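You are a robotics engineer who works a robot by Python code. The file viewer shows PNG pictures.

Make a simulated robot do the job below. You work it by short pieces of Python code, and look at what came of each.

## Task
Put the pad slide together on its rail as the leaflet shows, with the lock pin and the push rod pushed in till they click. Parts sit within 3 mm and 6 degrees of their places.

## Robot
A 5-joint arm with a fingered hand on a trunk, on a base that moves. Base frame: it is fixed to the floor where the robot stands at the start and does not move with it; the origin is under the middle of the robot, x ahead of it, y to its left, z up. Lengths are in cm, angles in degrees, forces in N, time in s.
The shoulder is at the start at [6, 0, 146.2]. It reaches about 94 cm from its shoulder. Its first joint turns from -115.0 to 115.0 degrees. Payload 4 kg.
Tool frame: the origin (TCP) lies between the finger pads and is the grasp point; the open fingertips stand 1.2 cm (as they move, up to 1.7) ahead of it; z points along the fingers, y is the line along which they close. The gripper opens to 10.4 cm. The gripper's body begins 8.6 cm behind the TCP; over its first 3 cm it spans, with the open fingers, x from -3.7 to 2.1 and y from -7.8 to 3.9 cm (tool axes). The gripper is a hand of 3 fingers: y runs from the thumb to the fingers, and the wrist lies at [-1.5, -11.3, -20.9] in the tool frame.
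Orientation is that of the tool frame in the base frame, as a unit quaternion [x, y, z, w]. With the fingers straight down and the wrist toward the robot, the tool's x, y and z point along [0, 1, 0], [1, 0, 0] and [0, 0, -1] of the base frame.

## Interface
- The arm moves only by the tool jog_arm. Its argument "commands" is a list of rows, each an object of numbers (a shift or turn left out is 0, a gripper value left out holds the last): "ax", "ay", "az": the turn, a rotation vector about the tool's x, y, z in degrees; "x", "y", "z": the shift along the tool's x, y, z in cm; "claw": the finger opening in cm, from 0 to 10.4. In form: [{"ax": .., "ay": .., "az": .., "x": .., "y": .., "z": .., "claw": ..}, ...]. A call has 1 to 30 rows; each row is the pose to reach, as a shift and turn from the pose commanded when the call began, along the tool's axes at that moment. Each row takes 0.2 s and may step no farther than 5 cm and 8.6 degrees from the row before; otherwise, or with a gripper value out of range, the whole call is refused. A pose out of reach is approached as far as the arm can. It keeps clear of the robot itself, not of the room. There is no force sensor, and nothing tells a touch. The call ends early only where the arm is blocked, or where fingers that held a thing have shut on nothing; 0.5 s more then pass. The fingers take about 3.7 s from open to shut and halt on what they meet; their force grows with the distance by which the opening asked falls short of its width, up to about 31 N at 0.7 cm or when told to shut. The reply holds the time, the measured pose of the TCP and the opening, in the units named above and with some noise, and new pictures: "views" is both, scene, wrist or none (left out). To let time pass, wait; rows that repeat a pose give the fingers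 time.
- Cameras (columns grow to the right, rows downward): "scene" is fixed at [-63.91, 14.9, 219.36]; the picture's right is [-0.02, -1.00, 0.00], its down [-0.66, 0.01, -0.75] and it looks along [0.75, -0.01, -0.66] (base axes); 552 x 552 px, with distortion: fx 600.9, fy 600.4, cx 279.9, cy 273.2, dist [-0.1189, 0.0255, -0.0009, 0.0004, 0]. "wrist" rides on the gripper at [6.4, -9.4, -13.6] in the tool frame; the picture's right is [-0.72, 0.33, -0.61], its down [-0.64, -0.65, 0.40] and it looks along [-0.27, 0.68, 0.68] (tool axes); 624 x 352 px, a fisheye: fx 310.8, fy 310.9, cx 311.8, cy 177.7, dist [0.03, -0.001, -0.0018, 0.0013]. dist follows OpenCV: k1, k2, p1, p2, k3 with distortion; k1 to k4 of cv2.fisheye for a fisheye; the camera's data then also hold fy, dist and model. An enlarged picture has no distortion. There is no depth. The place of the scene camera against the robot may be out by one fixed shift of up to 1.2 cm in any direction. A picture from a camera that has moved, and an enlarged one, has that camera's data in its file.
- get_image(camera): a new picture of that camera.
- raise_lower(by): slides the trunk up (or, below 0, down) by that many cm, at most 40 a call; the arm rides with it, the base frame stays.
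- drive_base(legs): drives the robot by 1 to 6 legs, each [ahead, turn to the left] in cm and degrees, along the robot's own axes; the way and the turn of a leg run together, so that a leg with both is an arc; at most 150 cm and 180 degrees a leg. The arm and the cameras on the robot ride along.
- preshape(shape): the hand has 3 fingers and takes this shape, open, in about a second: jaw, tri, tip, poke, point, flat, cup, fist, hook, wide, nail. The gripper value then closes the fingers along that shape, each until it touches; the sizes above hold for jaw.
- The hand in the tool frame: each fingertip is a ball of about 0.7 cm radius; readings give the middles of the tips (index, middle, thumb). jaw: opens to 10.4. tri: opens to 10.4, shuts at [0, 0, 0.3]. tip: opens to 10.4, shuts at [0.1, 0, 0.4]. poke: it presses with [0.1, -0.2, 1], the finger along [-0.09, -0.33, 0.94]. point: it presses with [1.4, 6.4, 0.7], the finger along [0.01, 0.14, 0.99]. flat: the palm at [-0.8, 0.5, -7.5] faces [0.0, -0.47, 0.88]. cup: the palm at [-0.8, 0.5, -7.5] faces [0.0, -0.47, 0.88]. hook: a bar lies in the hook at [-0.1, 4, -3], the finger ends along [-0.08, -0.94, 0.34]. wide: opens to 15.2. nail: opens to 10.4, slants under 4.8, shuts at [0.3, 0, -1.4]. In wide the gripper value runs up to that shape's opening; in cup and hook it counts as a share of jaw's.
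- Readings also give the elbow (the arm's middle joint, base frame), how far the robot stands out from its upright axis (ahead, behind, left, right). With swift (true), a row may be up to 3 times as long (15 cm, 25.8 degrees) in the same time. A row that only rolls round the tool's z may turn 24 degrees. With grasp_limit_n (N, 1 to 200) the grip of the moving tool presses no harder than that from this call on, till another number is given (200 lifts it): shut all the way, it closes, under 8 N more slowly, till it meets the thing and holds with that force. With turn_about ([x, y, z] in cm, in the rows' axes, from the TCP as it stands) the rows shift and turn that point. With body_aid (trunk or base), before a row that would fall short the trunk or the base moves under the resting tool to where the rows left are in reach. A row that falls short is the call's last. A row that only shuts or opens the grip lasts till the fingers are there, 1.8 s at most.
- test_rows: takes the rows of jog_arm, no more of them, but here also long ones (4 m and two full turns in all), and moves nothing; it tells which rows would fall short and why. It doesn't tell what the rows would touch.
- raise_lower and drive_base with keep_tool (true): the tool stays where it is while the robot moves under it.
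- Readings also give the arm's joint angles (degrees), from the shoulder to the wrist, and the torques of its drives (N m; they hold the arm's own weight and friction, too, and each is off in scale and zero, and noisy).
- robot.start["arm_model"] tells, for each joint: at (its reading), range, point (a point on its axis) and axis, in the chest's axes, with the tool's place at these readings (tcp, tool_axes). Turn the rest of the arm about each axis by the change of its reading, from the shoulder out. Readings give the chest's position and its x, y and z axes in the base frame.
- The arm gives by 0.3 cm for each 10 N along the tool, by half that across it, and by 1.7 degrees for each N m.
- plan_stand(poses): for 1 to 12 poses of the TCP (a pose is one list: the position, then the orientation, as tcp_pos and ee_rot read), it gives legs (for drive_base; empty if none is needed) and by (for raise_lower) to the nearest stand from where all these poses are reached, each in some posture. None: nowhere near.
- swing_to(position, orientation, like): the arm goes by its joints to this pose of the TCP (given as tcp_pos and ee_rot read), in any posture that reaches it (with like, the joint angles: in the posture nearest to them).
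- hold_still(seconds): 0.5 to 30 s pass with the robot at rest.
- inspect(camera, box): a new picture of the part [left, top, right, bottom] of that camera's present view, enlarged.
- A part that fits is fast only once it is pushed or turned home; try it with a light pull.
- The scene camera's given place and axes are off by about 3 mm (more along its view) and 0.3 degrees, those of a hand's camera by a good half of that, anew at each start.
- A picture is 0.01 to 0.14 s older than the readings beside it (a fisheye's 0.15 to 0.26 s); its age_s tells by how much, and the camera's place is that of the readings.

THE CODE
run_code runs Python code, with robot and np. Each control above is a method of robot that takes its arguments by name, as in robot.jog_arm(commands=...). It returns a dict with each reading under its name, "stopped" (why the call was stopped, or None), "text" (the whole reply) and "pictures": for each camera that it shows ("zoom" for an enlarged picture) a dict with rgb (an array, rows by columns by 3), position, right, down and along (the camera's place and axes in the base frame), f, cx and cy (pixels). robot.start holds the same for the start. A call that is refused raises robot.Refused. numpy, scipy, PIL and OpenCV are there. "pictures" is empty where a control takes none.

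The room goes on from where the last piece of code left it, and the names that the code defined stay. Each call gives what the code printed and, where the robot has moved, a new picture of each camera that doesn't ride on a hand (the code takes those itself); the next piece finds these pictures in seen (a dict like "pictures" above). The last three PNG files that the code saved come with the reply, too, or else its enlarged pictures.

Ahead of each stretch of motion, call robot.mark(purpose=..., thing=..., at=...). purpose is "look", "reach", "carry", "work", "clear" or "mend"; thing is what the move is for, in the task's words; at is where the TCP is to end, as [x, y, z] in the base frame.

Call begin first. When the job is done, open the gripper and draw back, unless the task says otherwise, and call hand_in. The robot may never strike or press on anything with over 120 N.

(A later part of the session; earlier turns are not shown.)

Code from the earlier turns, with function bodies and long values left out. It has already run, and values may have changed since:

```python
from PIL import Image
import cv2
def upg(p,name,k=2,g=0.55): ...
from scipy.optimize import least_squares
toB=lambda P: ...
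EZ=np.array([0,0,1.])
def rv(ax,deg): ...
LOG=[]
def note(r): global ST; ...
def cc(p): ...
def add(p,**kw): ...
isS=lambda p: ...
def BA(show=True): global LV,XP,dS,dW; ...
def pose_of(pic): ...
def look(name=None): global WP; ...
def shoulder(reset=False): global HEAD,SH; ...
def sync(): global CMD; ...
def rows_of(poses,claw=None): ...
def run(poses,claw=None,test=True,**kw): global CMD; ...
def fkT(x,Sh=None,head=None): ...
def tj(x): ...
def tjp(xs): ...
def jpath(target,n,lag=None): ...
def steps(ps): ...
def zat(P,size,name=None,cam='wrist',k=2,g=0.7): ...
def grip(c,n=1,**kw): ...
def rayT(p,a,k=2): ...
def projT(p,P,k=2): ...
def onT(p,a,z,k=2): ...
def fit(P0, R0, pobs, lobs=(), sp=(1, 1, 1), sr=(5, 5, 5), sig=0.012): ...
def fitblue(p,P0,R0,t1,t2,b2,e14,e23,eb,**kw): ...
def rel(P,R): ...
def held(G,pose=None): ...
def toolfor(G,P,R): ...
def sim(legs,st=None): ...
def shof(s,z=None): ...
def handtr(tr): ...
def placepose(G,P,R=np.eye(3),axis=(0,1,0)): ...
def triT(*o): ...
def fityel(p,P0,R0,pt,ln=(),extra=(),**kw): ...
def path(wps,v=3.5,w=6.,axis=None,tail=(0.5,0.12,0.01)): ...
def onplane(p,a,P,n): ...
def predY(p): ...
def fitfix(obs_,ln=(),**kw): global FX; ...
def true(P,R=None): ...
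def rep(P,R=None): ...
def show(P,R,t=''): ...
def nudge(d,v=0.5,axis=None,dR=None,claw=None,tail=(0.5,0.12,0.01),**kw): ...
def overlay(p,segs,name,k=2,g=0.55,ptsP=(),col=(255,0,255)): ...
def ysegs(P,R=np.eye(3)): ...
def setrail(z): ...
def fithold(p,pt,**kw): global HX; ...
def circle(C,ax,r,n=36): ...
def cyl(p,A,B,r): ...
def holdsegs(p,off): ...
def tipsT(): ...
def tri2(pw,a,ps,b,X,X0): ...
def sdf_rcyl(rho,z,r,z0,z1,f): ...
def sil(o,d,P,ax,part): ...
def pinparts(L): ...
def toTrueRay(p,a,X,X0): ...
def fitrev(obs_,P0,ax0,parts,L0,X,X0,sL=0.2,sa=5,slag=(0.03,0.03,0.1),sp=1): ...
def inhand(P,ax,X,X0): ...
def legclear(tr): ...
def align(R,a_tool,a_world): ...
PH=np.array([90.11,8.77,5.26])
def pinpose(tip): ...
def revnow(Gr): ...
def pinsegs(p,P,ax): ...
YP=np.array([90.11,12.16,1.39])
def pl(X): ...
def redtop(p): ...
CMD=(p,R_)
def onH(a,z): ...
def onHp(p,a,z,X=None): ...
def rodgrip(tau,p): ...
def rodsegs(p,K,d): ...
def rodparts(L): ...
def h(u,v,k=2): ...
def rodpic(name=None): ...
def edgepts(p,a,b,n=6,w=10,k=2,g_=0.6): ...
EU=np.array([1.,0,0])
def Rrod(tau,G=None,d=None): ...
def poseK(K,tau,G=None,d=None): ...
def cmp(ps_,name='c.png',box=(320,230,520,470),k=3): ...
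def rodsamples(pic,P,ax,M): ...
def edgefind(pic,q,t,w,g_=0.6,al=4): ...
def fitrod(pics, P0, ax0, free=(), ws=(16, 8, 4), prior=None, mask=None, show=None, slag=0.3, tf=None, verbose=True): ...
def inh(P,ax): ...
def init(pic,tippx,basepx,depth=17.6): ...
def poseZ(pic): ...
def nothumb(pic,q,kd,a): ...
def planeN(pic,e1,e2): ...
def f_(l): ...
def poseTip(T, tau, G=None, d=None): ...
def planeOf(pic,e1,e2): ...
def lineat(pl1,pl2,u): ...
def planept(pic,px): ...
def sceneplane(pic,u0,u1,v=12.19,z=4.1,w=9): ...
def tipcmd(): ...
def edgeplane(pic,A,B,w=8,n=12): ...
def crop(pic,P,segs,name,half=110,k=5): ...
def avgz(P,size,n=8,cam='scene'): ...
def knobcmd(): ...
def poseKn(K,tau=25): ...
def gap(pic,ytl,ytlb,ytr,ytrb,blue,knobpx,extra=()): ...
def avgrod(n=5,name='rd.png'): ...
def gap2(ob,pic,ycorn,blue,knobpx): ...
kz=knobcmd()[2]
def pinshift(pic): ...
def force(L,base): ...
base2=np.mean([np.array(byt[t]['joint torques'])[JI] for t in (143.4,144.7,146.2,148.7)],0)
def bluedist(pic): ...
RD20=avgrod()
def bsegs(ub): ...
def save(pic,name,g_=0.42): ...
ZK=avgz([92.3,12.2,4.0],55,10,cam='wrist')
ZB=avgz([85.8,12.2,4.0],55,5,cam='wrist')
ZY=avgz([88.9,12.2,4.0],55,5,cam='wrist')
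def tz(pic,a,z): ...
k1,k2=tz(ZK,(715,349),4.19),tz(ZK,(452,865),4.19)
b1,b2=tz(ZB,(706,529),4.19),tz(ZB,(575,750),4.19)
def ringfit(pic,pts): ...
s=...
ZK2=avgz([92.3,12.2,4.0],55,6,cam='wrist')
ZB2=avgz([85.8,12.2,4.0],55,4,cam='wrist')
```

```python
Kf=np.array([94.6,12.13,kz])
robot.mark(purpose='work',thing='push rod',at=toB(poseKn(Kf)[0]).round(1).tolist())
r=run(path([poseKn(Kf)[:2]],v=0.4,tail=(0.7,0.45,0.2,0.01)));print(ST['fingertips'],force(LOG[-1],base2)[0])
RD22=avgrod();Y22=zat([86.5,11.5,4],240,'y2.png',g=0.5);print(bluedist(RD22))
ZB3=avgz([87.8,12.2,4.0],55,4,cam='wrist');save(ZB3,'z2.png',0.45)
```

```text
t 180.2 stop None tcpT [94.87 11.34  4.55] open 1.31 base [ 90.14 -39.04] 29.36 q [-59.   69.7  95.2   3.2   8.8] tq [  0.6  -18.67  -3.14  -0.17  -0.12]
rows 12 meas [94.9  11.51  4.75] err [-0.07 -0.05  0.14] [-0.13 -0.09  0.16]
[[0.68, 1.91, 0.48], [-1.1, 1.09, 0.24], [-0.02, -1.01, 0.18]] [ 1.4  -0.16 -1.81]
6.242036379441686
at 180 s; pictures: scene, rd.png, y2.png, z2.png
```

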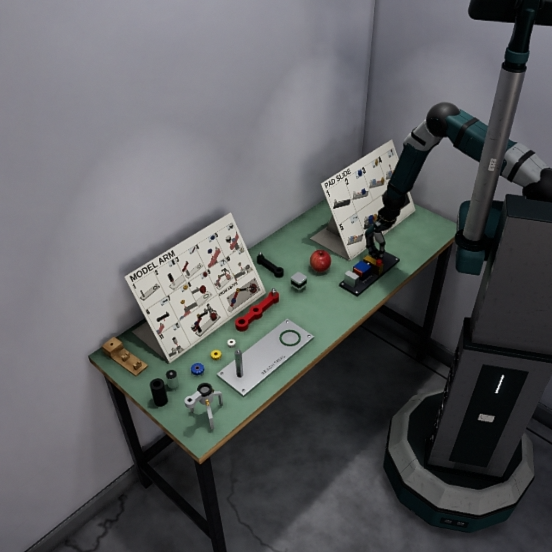

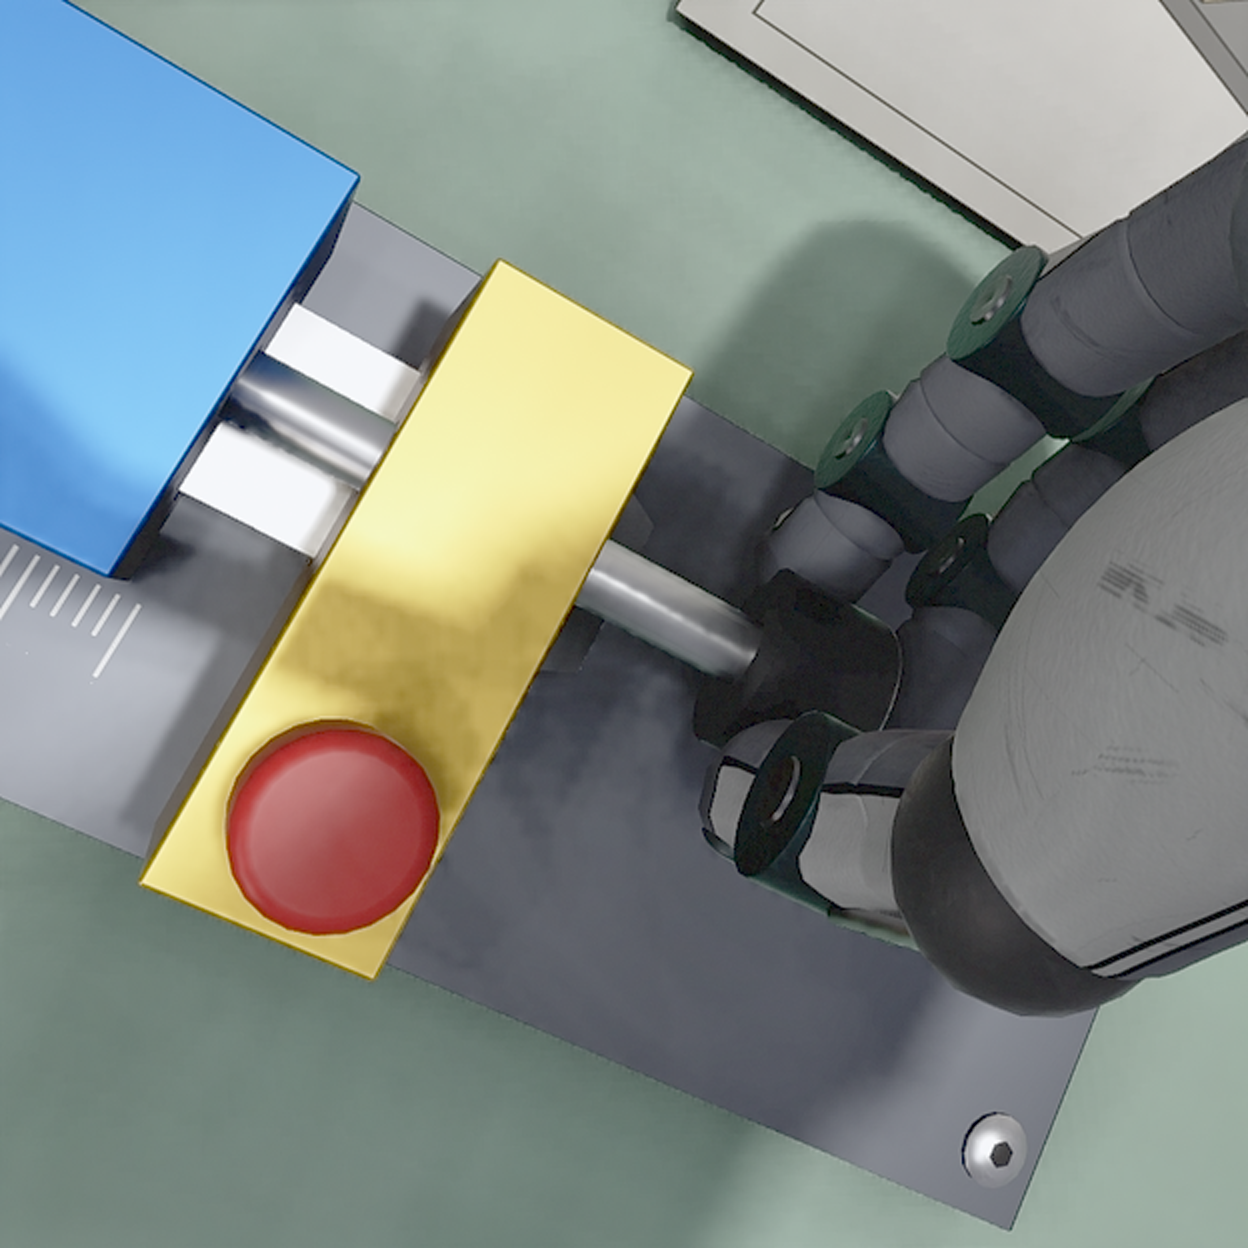

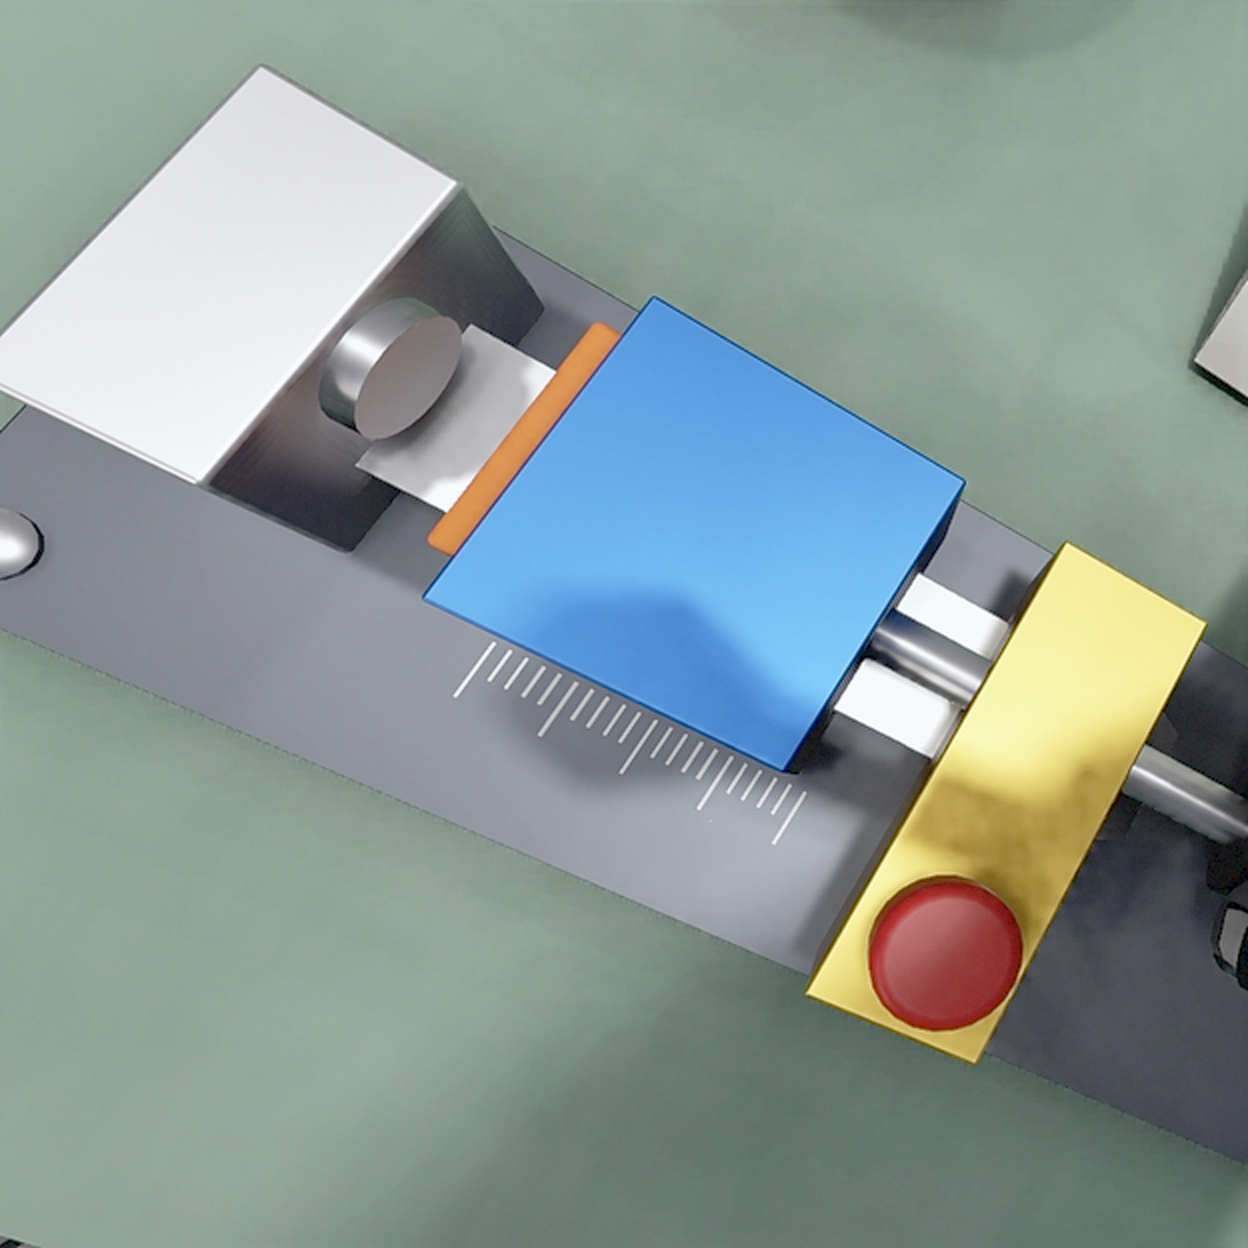

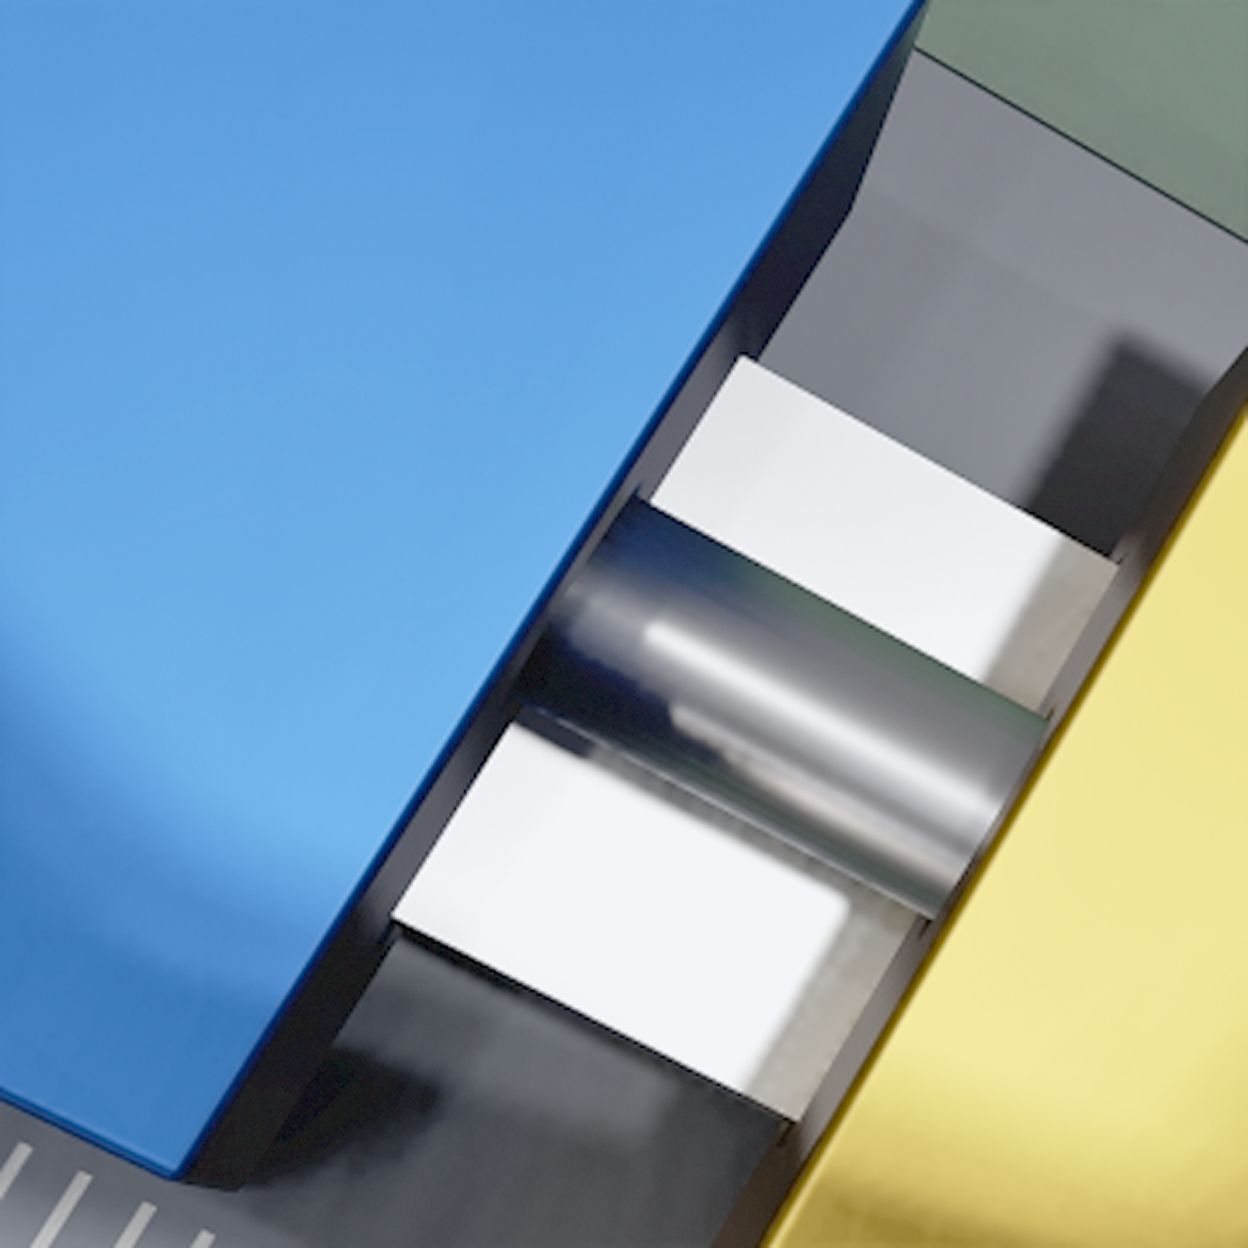

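```python
gap2([(Y22,'o0',(456,696)),(Y22,'o20',(775,843)),(Y22,'i20',(805,793)),(Y22,'o10',(623,772)),(Y22,'anvTFR',(203,486)),(Y22,'anvTBR',(463,184)),(RD22,'screwFR',(1001,1155)),(RD22,'pFR',(1011,1231)),(RD22,'o20',(97,675))],RD22,[(499,258),(694,372),(138,885),(375,981)],[(360,175),(111,577)],[(695,706),(757,588)])
```

```text
fit [92.23 12.21  1.09] rpy [-0.06 -0.13 -0.23] maxres 1.5 sd [0.01 0.   0.01 0.11 0.09 0.03]
 offset [ 0.23  0.05 -0.2 ]
yellow [[88.88, 14.42], [91.26, 14.43], [88.95, 7.51], [91.33, 7.55]] yaw 0.6
blue back [array([87.29, 14.42,  5.26]), array([87.33,  9.85,  5.26])]
knob front [93.49 93.52] distance to blue [6.18 6.21]
at 180 s; pictures: none, as the robot has not moved
```

```python
pEnd=np.array([100.,7.,17.])
robot.mark(purpose='clear',thing='push rod',at=toB(pEnd).round(1).tolist())
po=poseKn(knobcmd()+np.array([0.06,0,0]))[:2]
r=run([po,po],claw=[0,3.4],grasp_limit_n=5);print(ST['fingertips'])
RD23=avgrod();Y23=zat([86.5,11.5,4],240,'y2.png',g=0.5)
S13=avgz([90,12,4],40,3);upg(S13,'sd.png',2,0.5)
```

```text
t 181.7 stop None tcpT [94.9  11.45  4.53] open 3.25 base [ 90.14 -39.05] 29.36 q [-58.9  69.8  95.2   3.2   8.6] tq [ -0.33 -19.43  -3.44  -0.25  -0.1 ]
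rows 2 meas [94.98 11.48  4.68] err [-0.05 -0.08  0.06] [-0.16 -0.05  0.23]
[[0.51, 2.56, 0.38], [-1.1, 2.38, 0.42], [0.0, -2.44, 0.25]]
at 182 s; pictures: scene, rd.png, y2.png, sd.png
```

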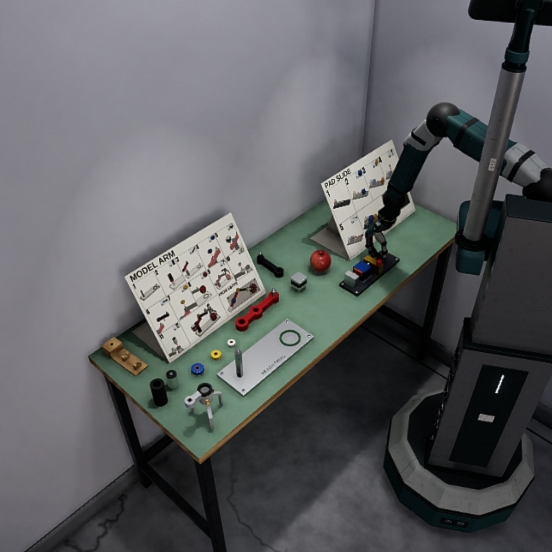

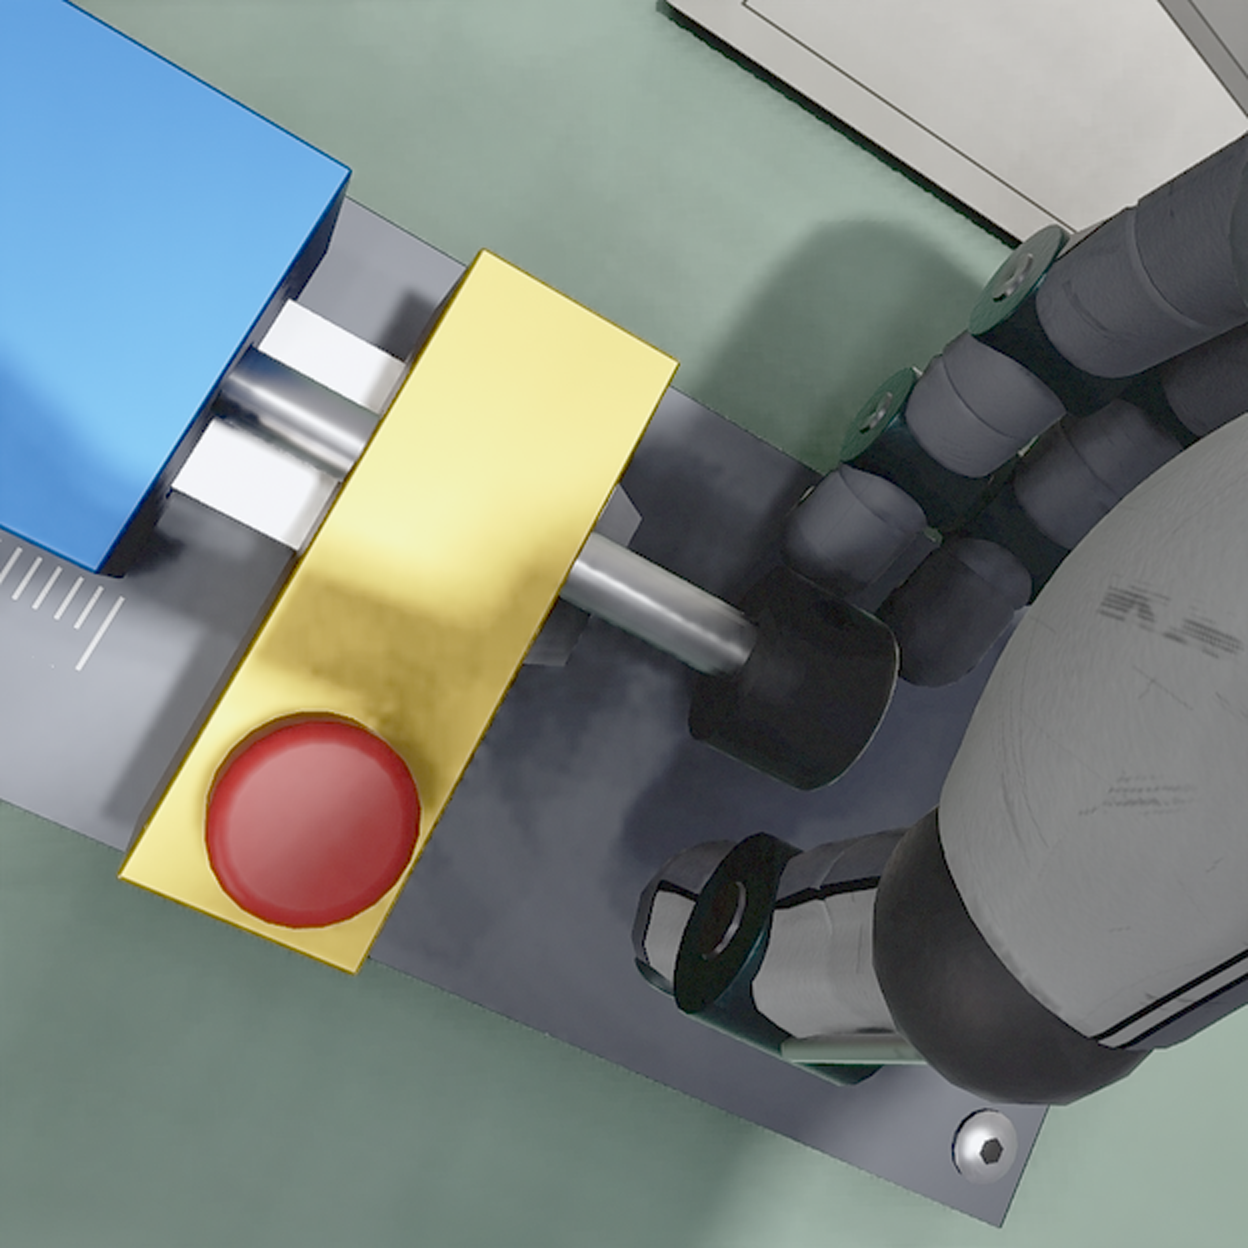

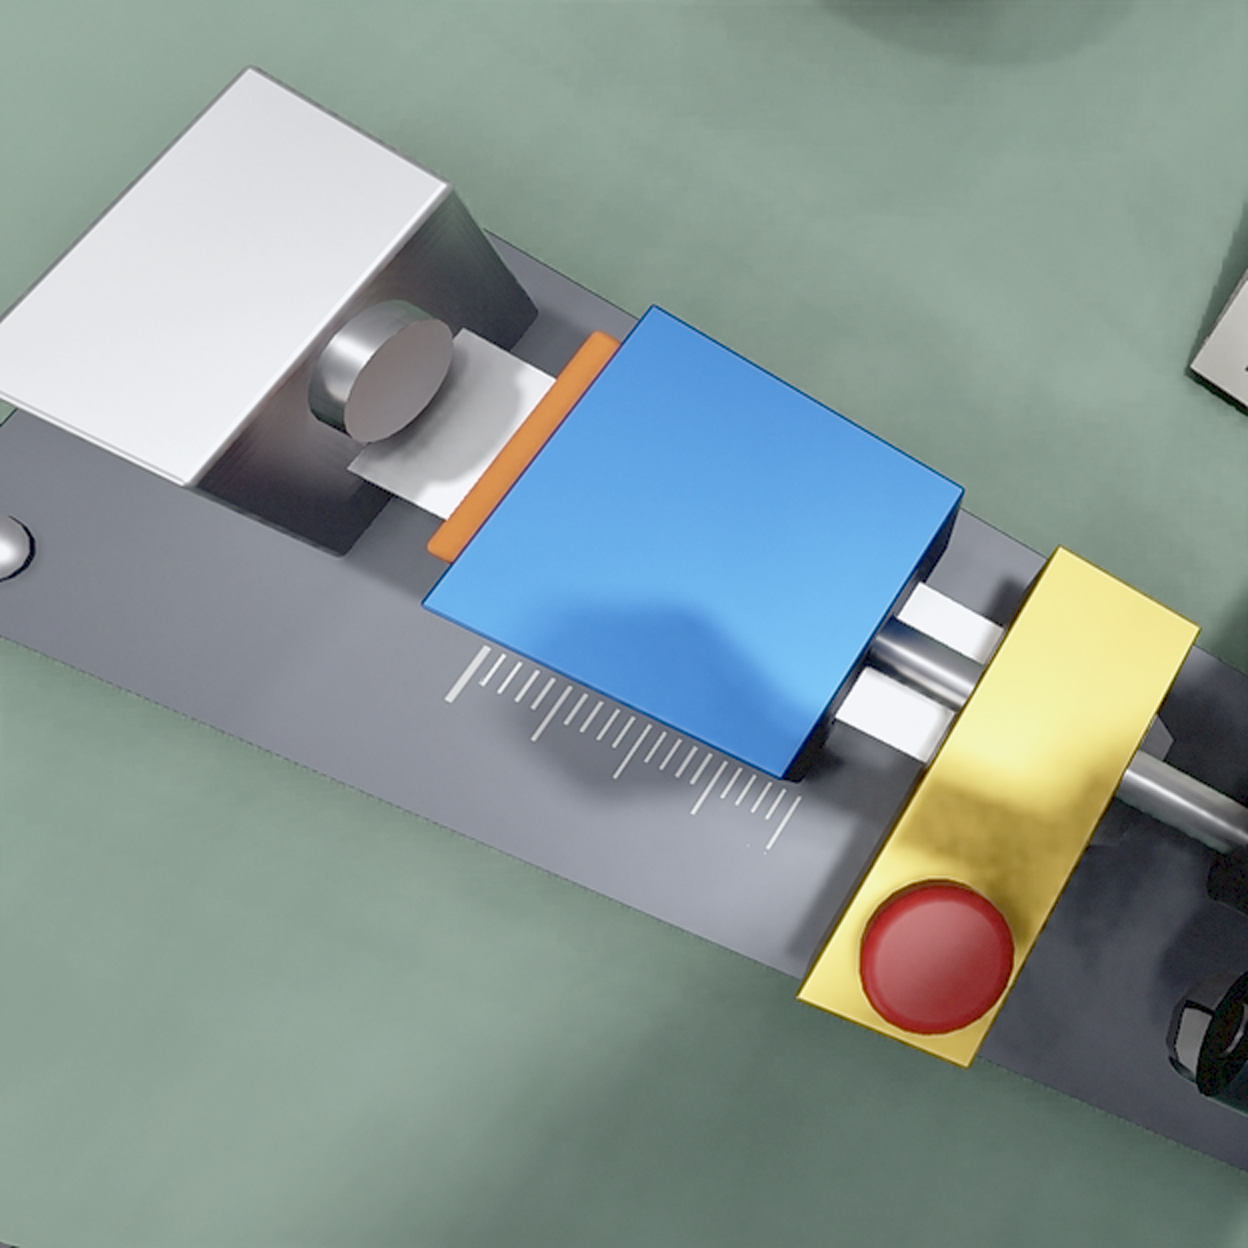

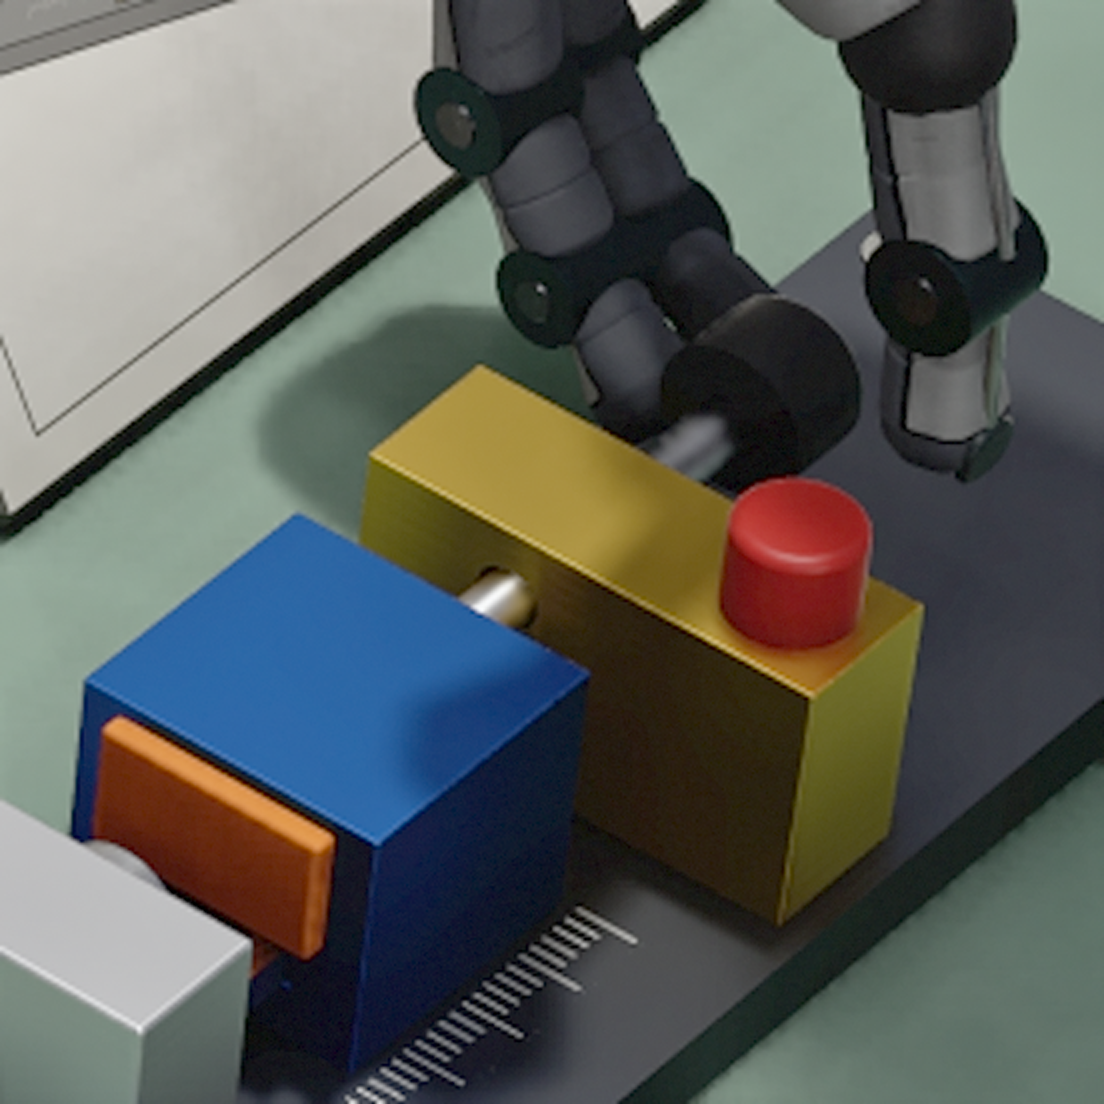

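```python
gap2([(Y23,'o0',(448,700)),(Y23,'o20',(769,848)),(Y23,'i20',(799,797)),(Y23,'o10',(616,777)),(Y23,'anvTFR',(190,488)),(Y23,'anvTBR',(453,186)),(RD23,'screwFR',(991,1151)),(RD23,'pFR',(1001,1227)),(RD23,'o20',(79,668))],RD23,[(483,248),(680,363),(117,878),(357,975)],[(352,170),(98,574)],[(690,706),(753,587)])
p0,R0=CMD
w1=p0+R0@np.array([-0.05,0.4,-1.2]);w2=p0+R0@np.array([-0.4,0.6,-4.0])
ps=path([(w1,R0),(w2,R0),(pEnd,rv(EZ,-6)@R0)],v=1.8,w=3)
r=run(ps,claw=6.0)
look('w.png');YF=zat([88.5,11.5,4],220,'y2.png',g=0.55)
S14=avgz([88,12,3],56,3);upg(S14,'sd.png',2,0.55)
```

```text
fit [92.1  12.17  1.07] rpy [-0.11 -0.05 -0.14] maxres 2.0 sd [0.01 0.   0.01 0.11 0.09 0.03]
 offset [ 0.1   0.01 -0.22]
yellow [[88.89, 14.41], [91.27, 14.43], [88.96, 7.51], [91.33, 7.55]] yaw 0.6
blue back [array([87.41, 14.41,  5.27]), array([87.42,  9.83,  5.26])]
knob front [93.62 93.66] distance to blue [6.21 6.25]
t 184.4 stop None tcpT [100.08   7.15  16.97] open 5.96 base [ 90.14 -39.05] 29.36 q [-52.1  47.5 115.    5.5   8. ] tq [ -0.21 -16.88  -2.91  -0.23  -0.13]
rows 12 meas [99.92  7.05 17.11] err [-0.08  0.05  0.11] [ 0.03 -0.1   0.08]
at 184 s; pictures: scene, w.png, y2.png, sd.png
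```

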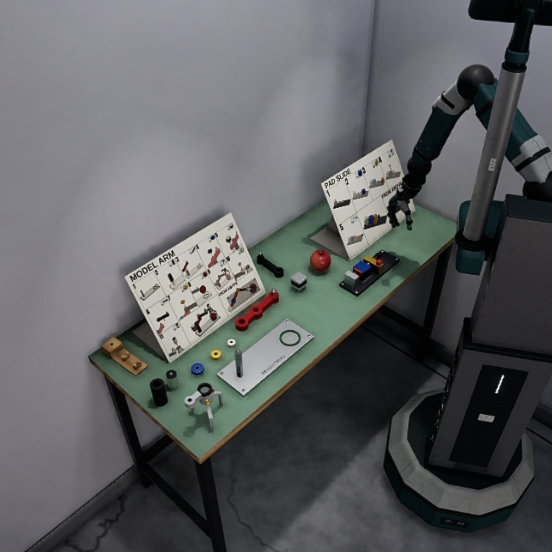

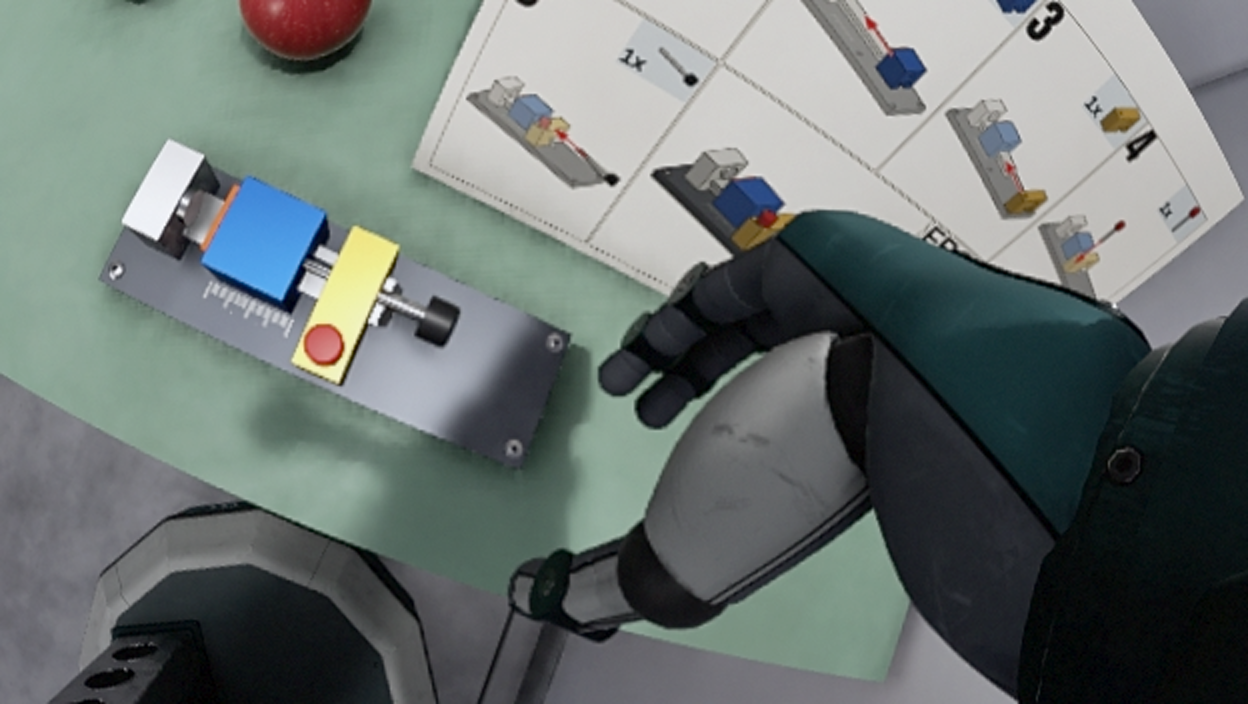

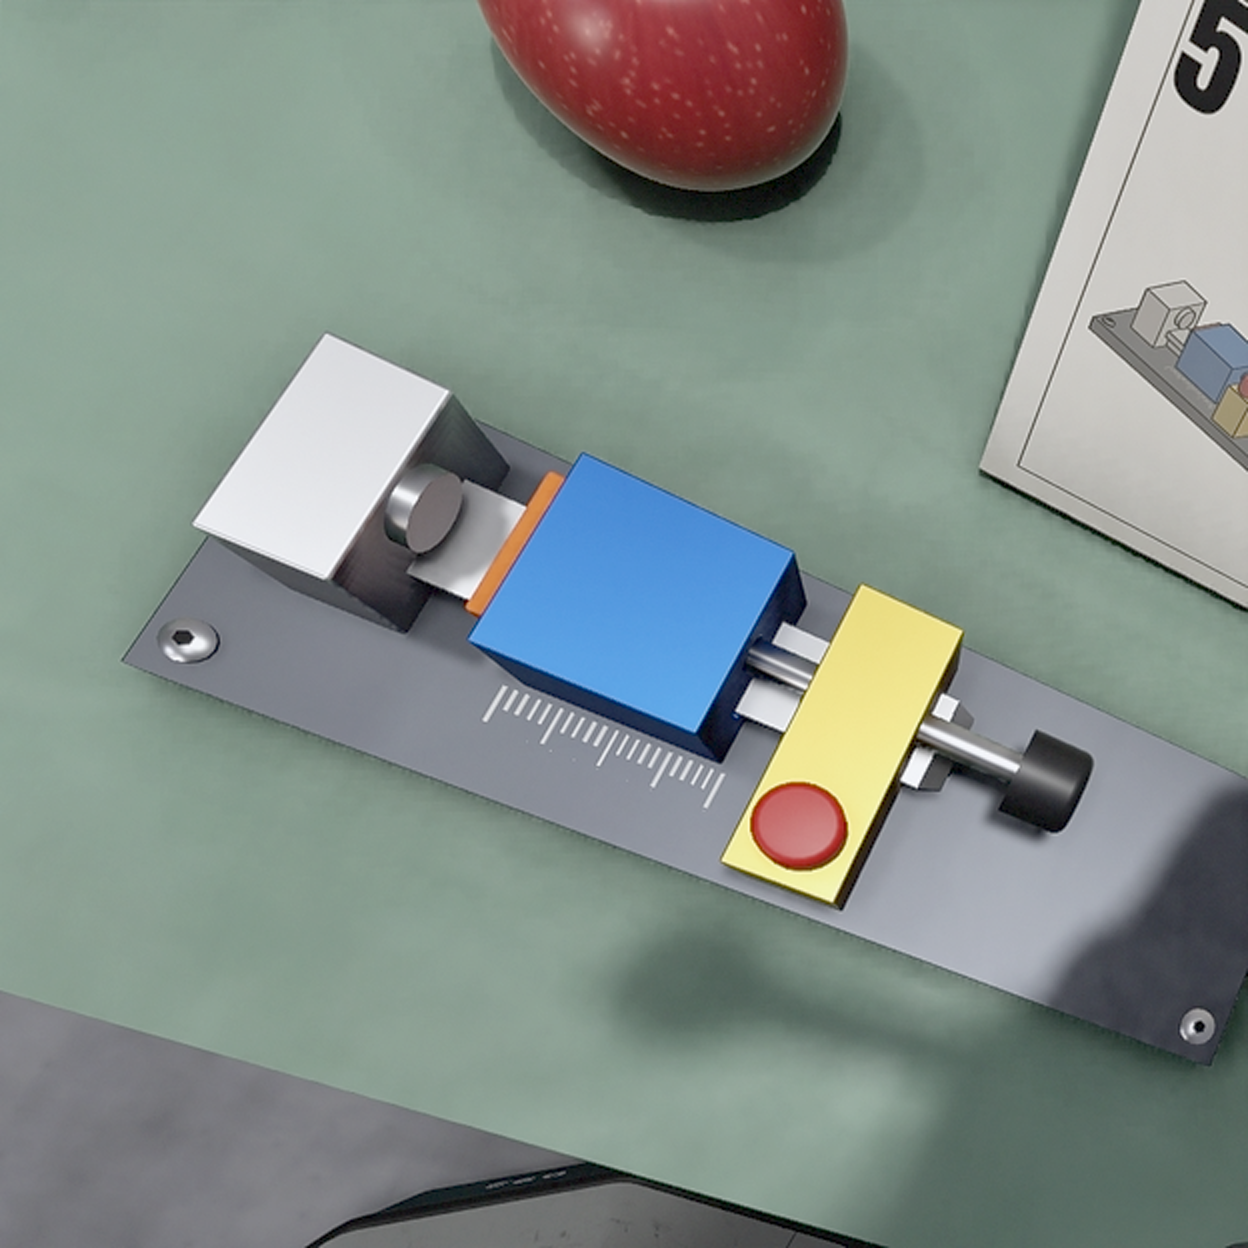

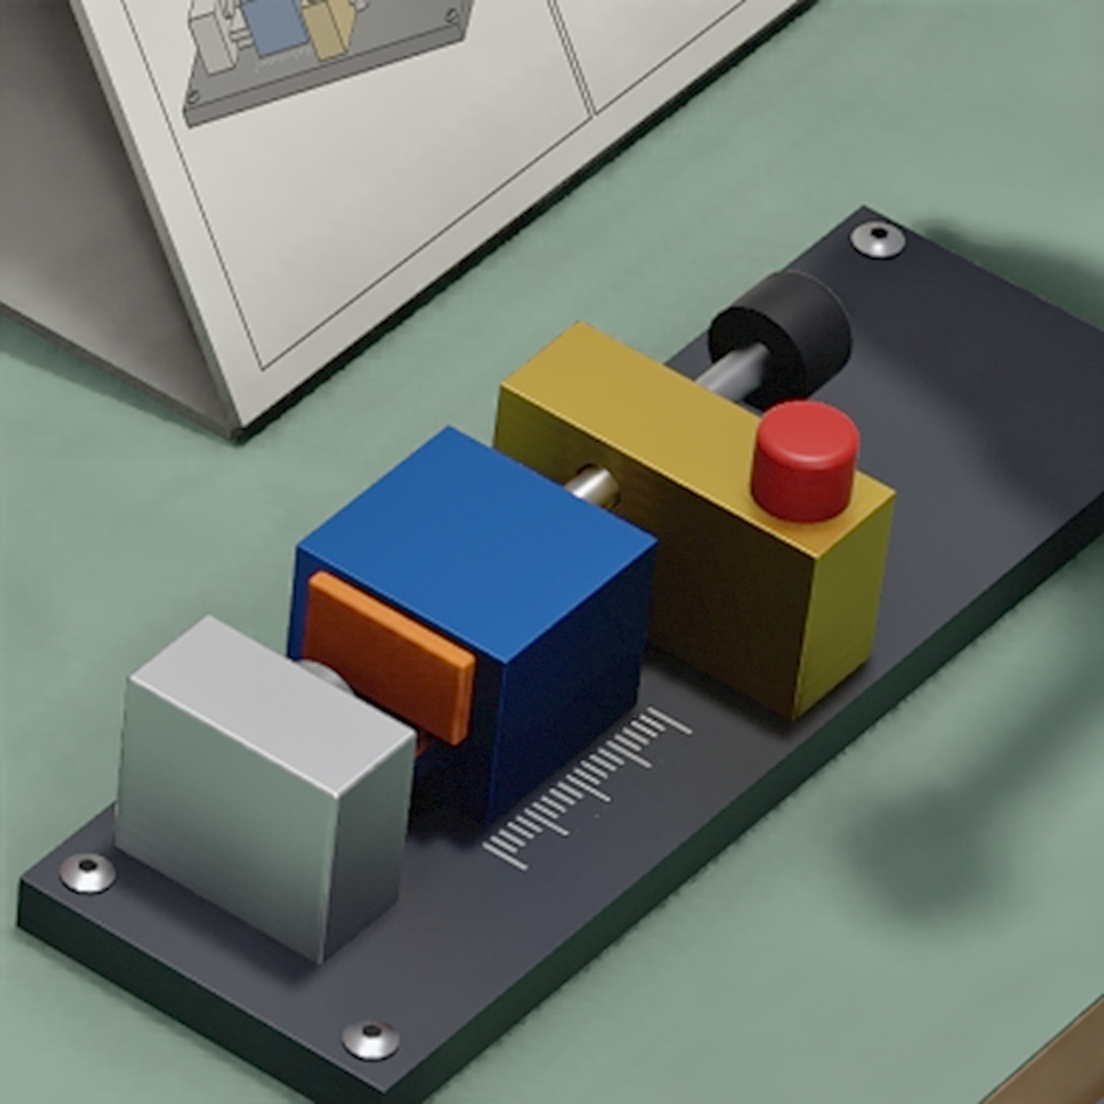

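```python
gap2([(YF,'o0',(486,721)),(YF,'o20',(706,806)),(YF,'pFL',(121,660)),(YF,'pFR',(1211,1066)),(YF,'anvTFR',(329,579)),(YF,'anvTBR',(451,391)),(YF,'screwFR',(1199,1027)),(YF,'screwFL',(182,638))],YF,[(862,584),(965,631),(721,862),(835,904)],[(795,552),(697,733)],[])
print('knob front',tz(YF,(1036,729),4.19),tz(YF,(999,809),4.19),'pin',redtop(zat([90,9.5,5.5],32,cam='scene')))
crop(S14,[90.5,11.8,4.4],rodsegs(S14,np.array([93.59+0.775,12.16,4.19]),-EU)+bsegs(87.37)+ysegs(YP)+cyl(S14,PH+[0,0,1.3],PH,0.89),'o.png',half=150,k=4)
Snow=robot.get_image(camera='scene')['pictures']['scene'];S00=robot.start['pictures']['scene']
Image.fromarray(np.hstack([cv2.resize((255*(q['rgb'][120:480,70:480]/255.)**0.7).astype(np.uint8),None,fx=2.2,fy=2.2,interpolation=cv2.INTER_CUBIC) for q in (S00,Snow)])).save('c.png')
```

```text
fit [92.06 11.98  1.  ] rpy [-0.15  0.12 -0.16] maxres 2.2 sd [0.01 0.01 0.02 0.11 0.09 0.03]
 offset [ 0.06 -0.18 -0.29]
yellow [[88.88, 14.4], [91.26, 14.43], [88.96, 7.52], [91.34, 7.54]] yaw 0.6
blue back [array([87.4 , 14.41,  5.27]), array([87.4 ,  9.86,  5.25])]
knob front [] distance to blue []
knob front [93.62 13.24  4.19] [93.63 11.05  4.19] pin 233.96546319015076
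at 184 s; pictures: o.png, c.png
```

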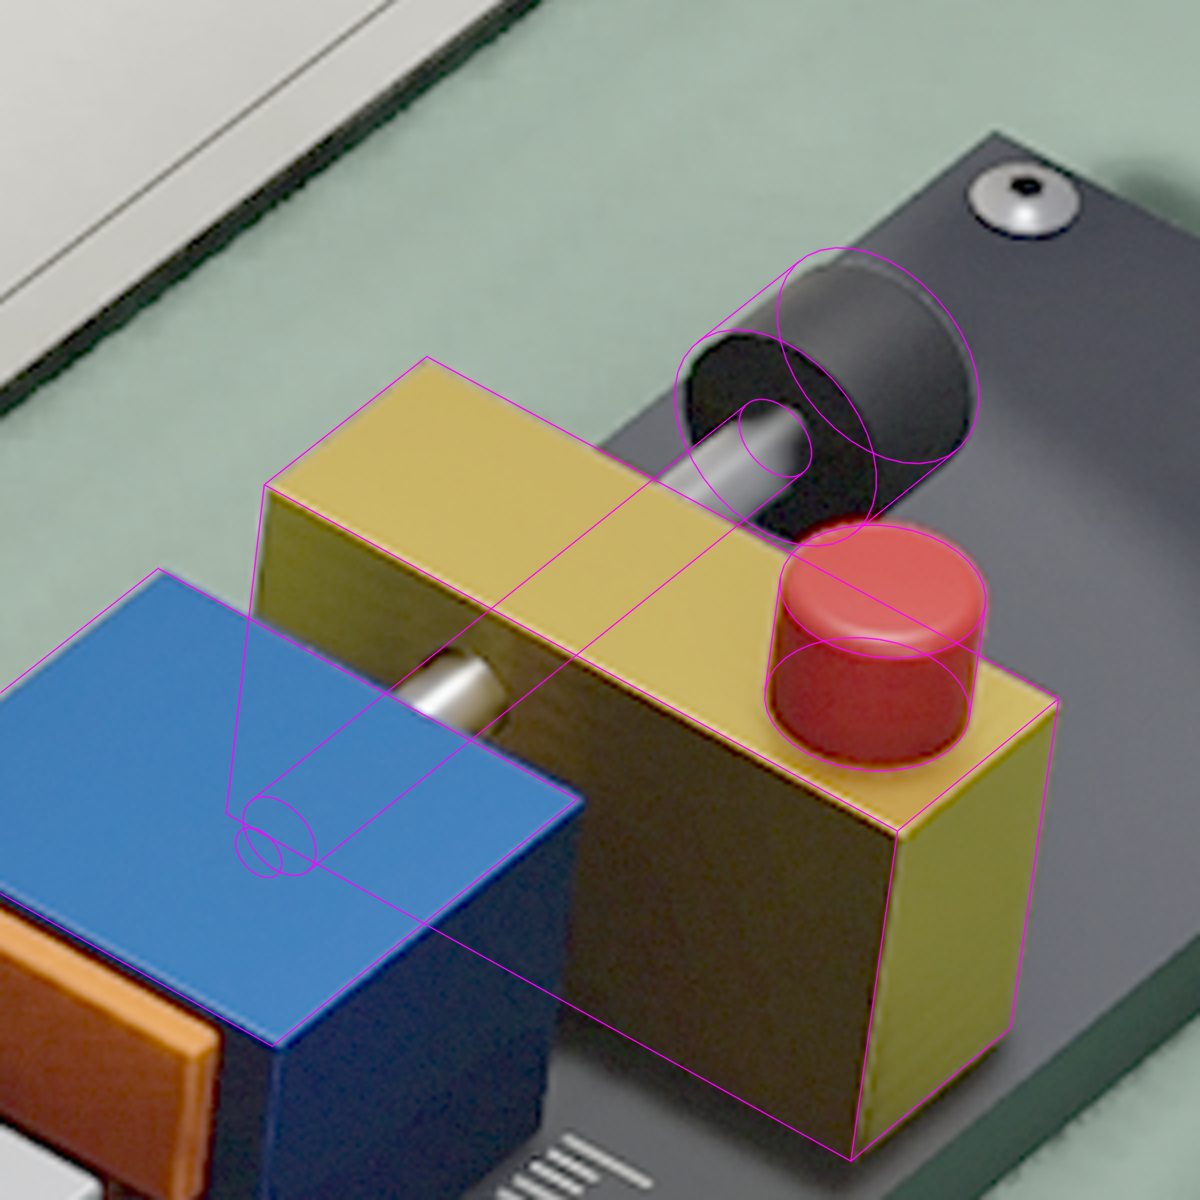

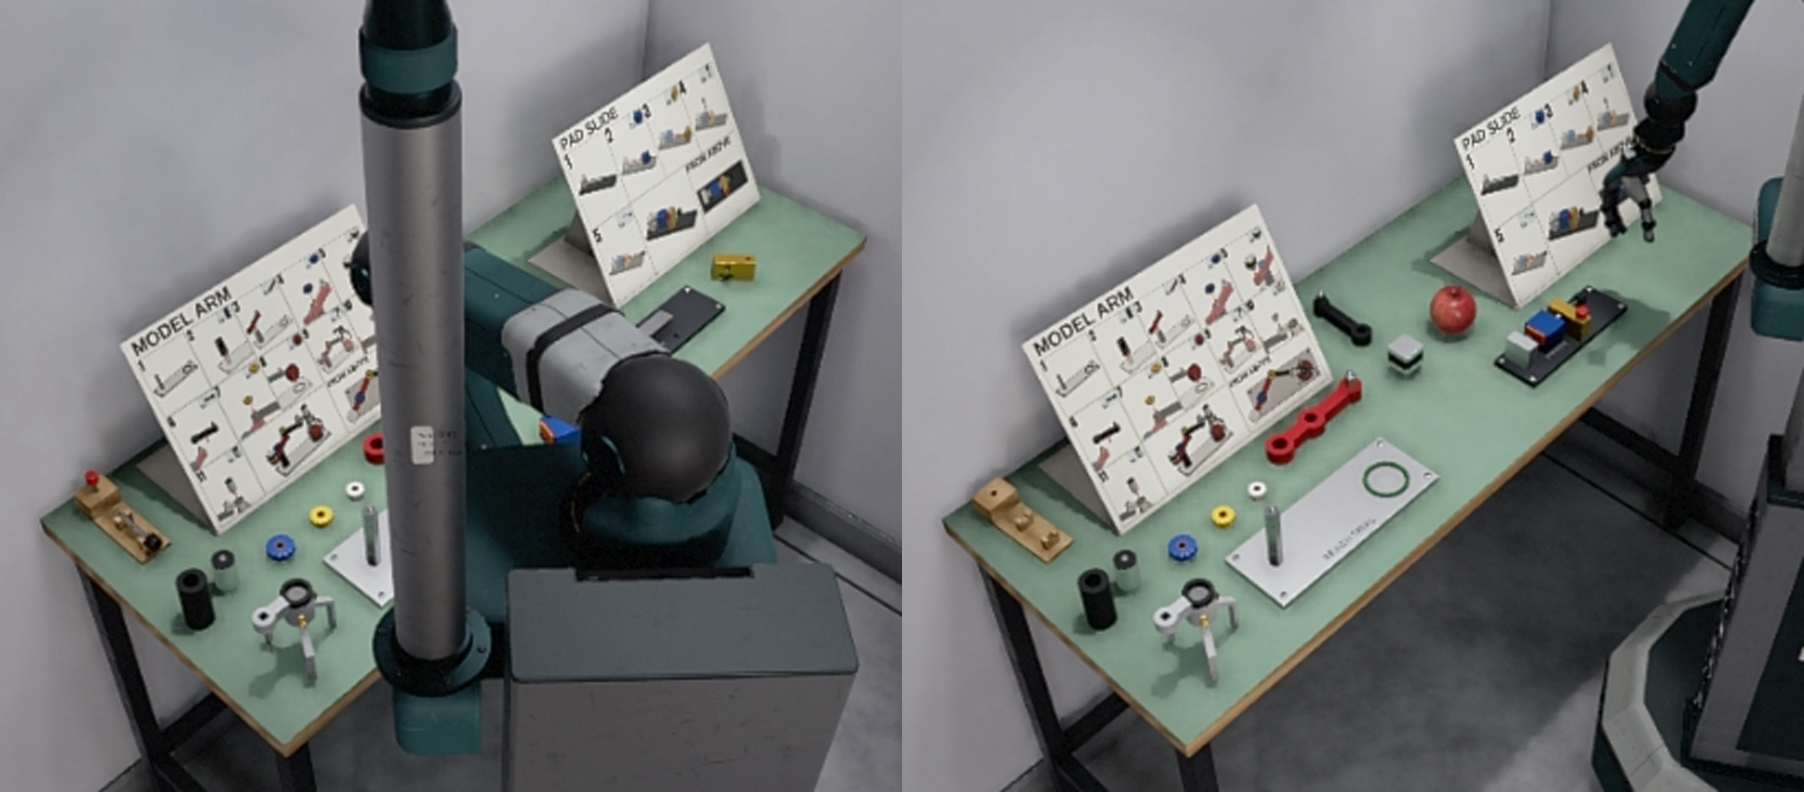

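Request:
hand_in()

```text
Handed in.
```

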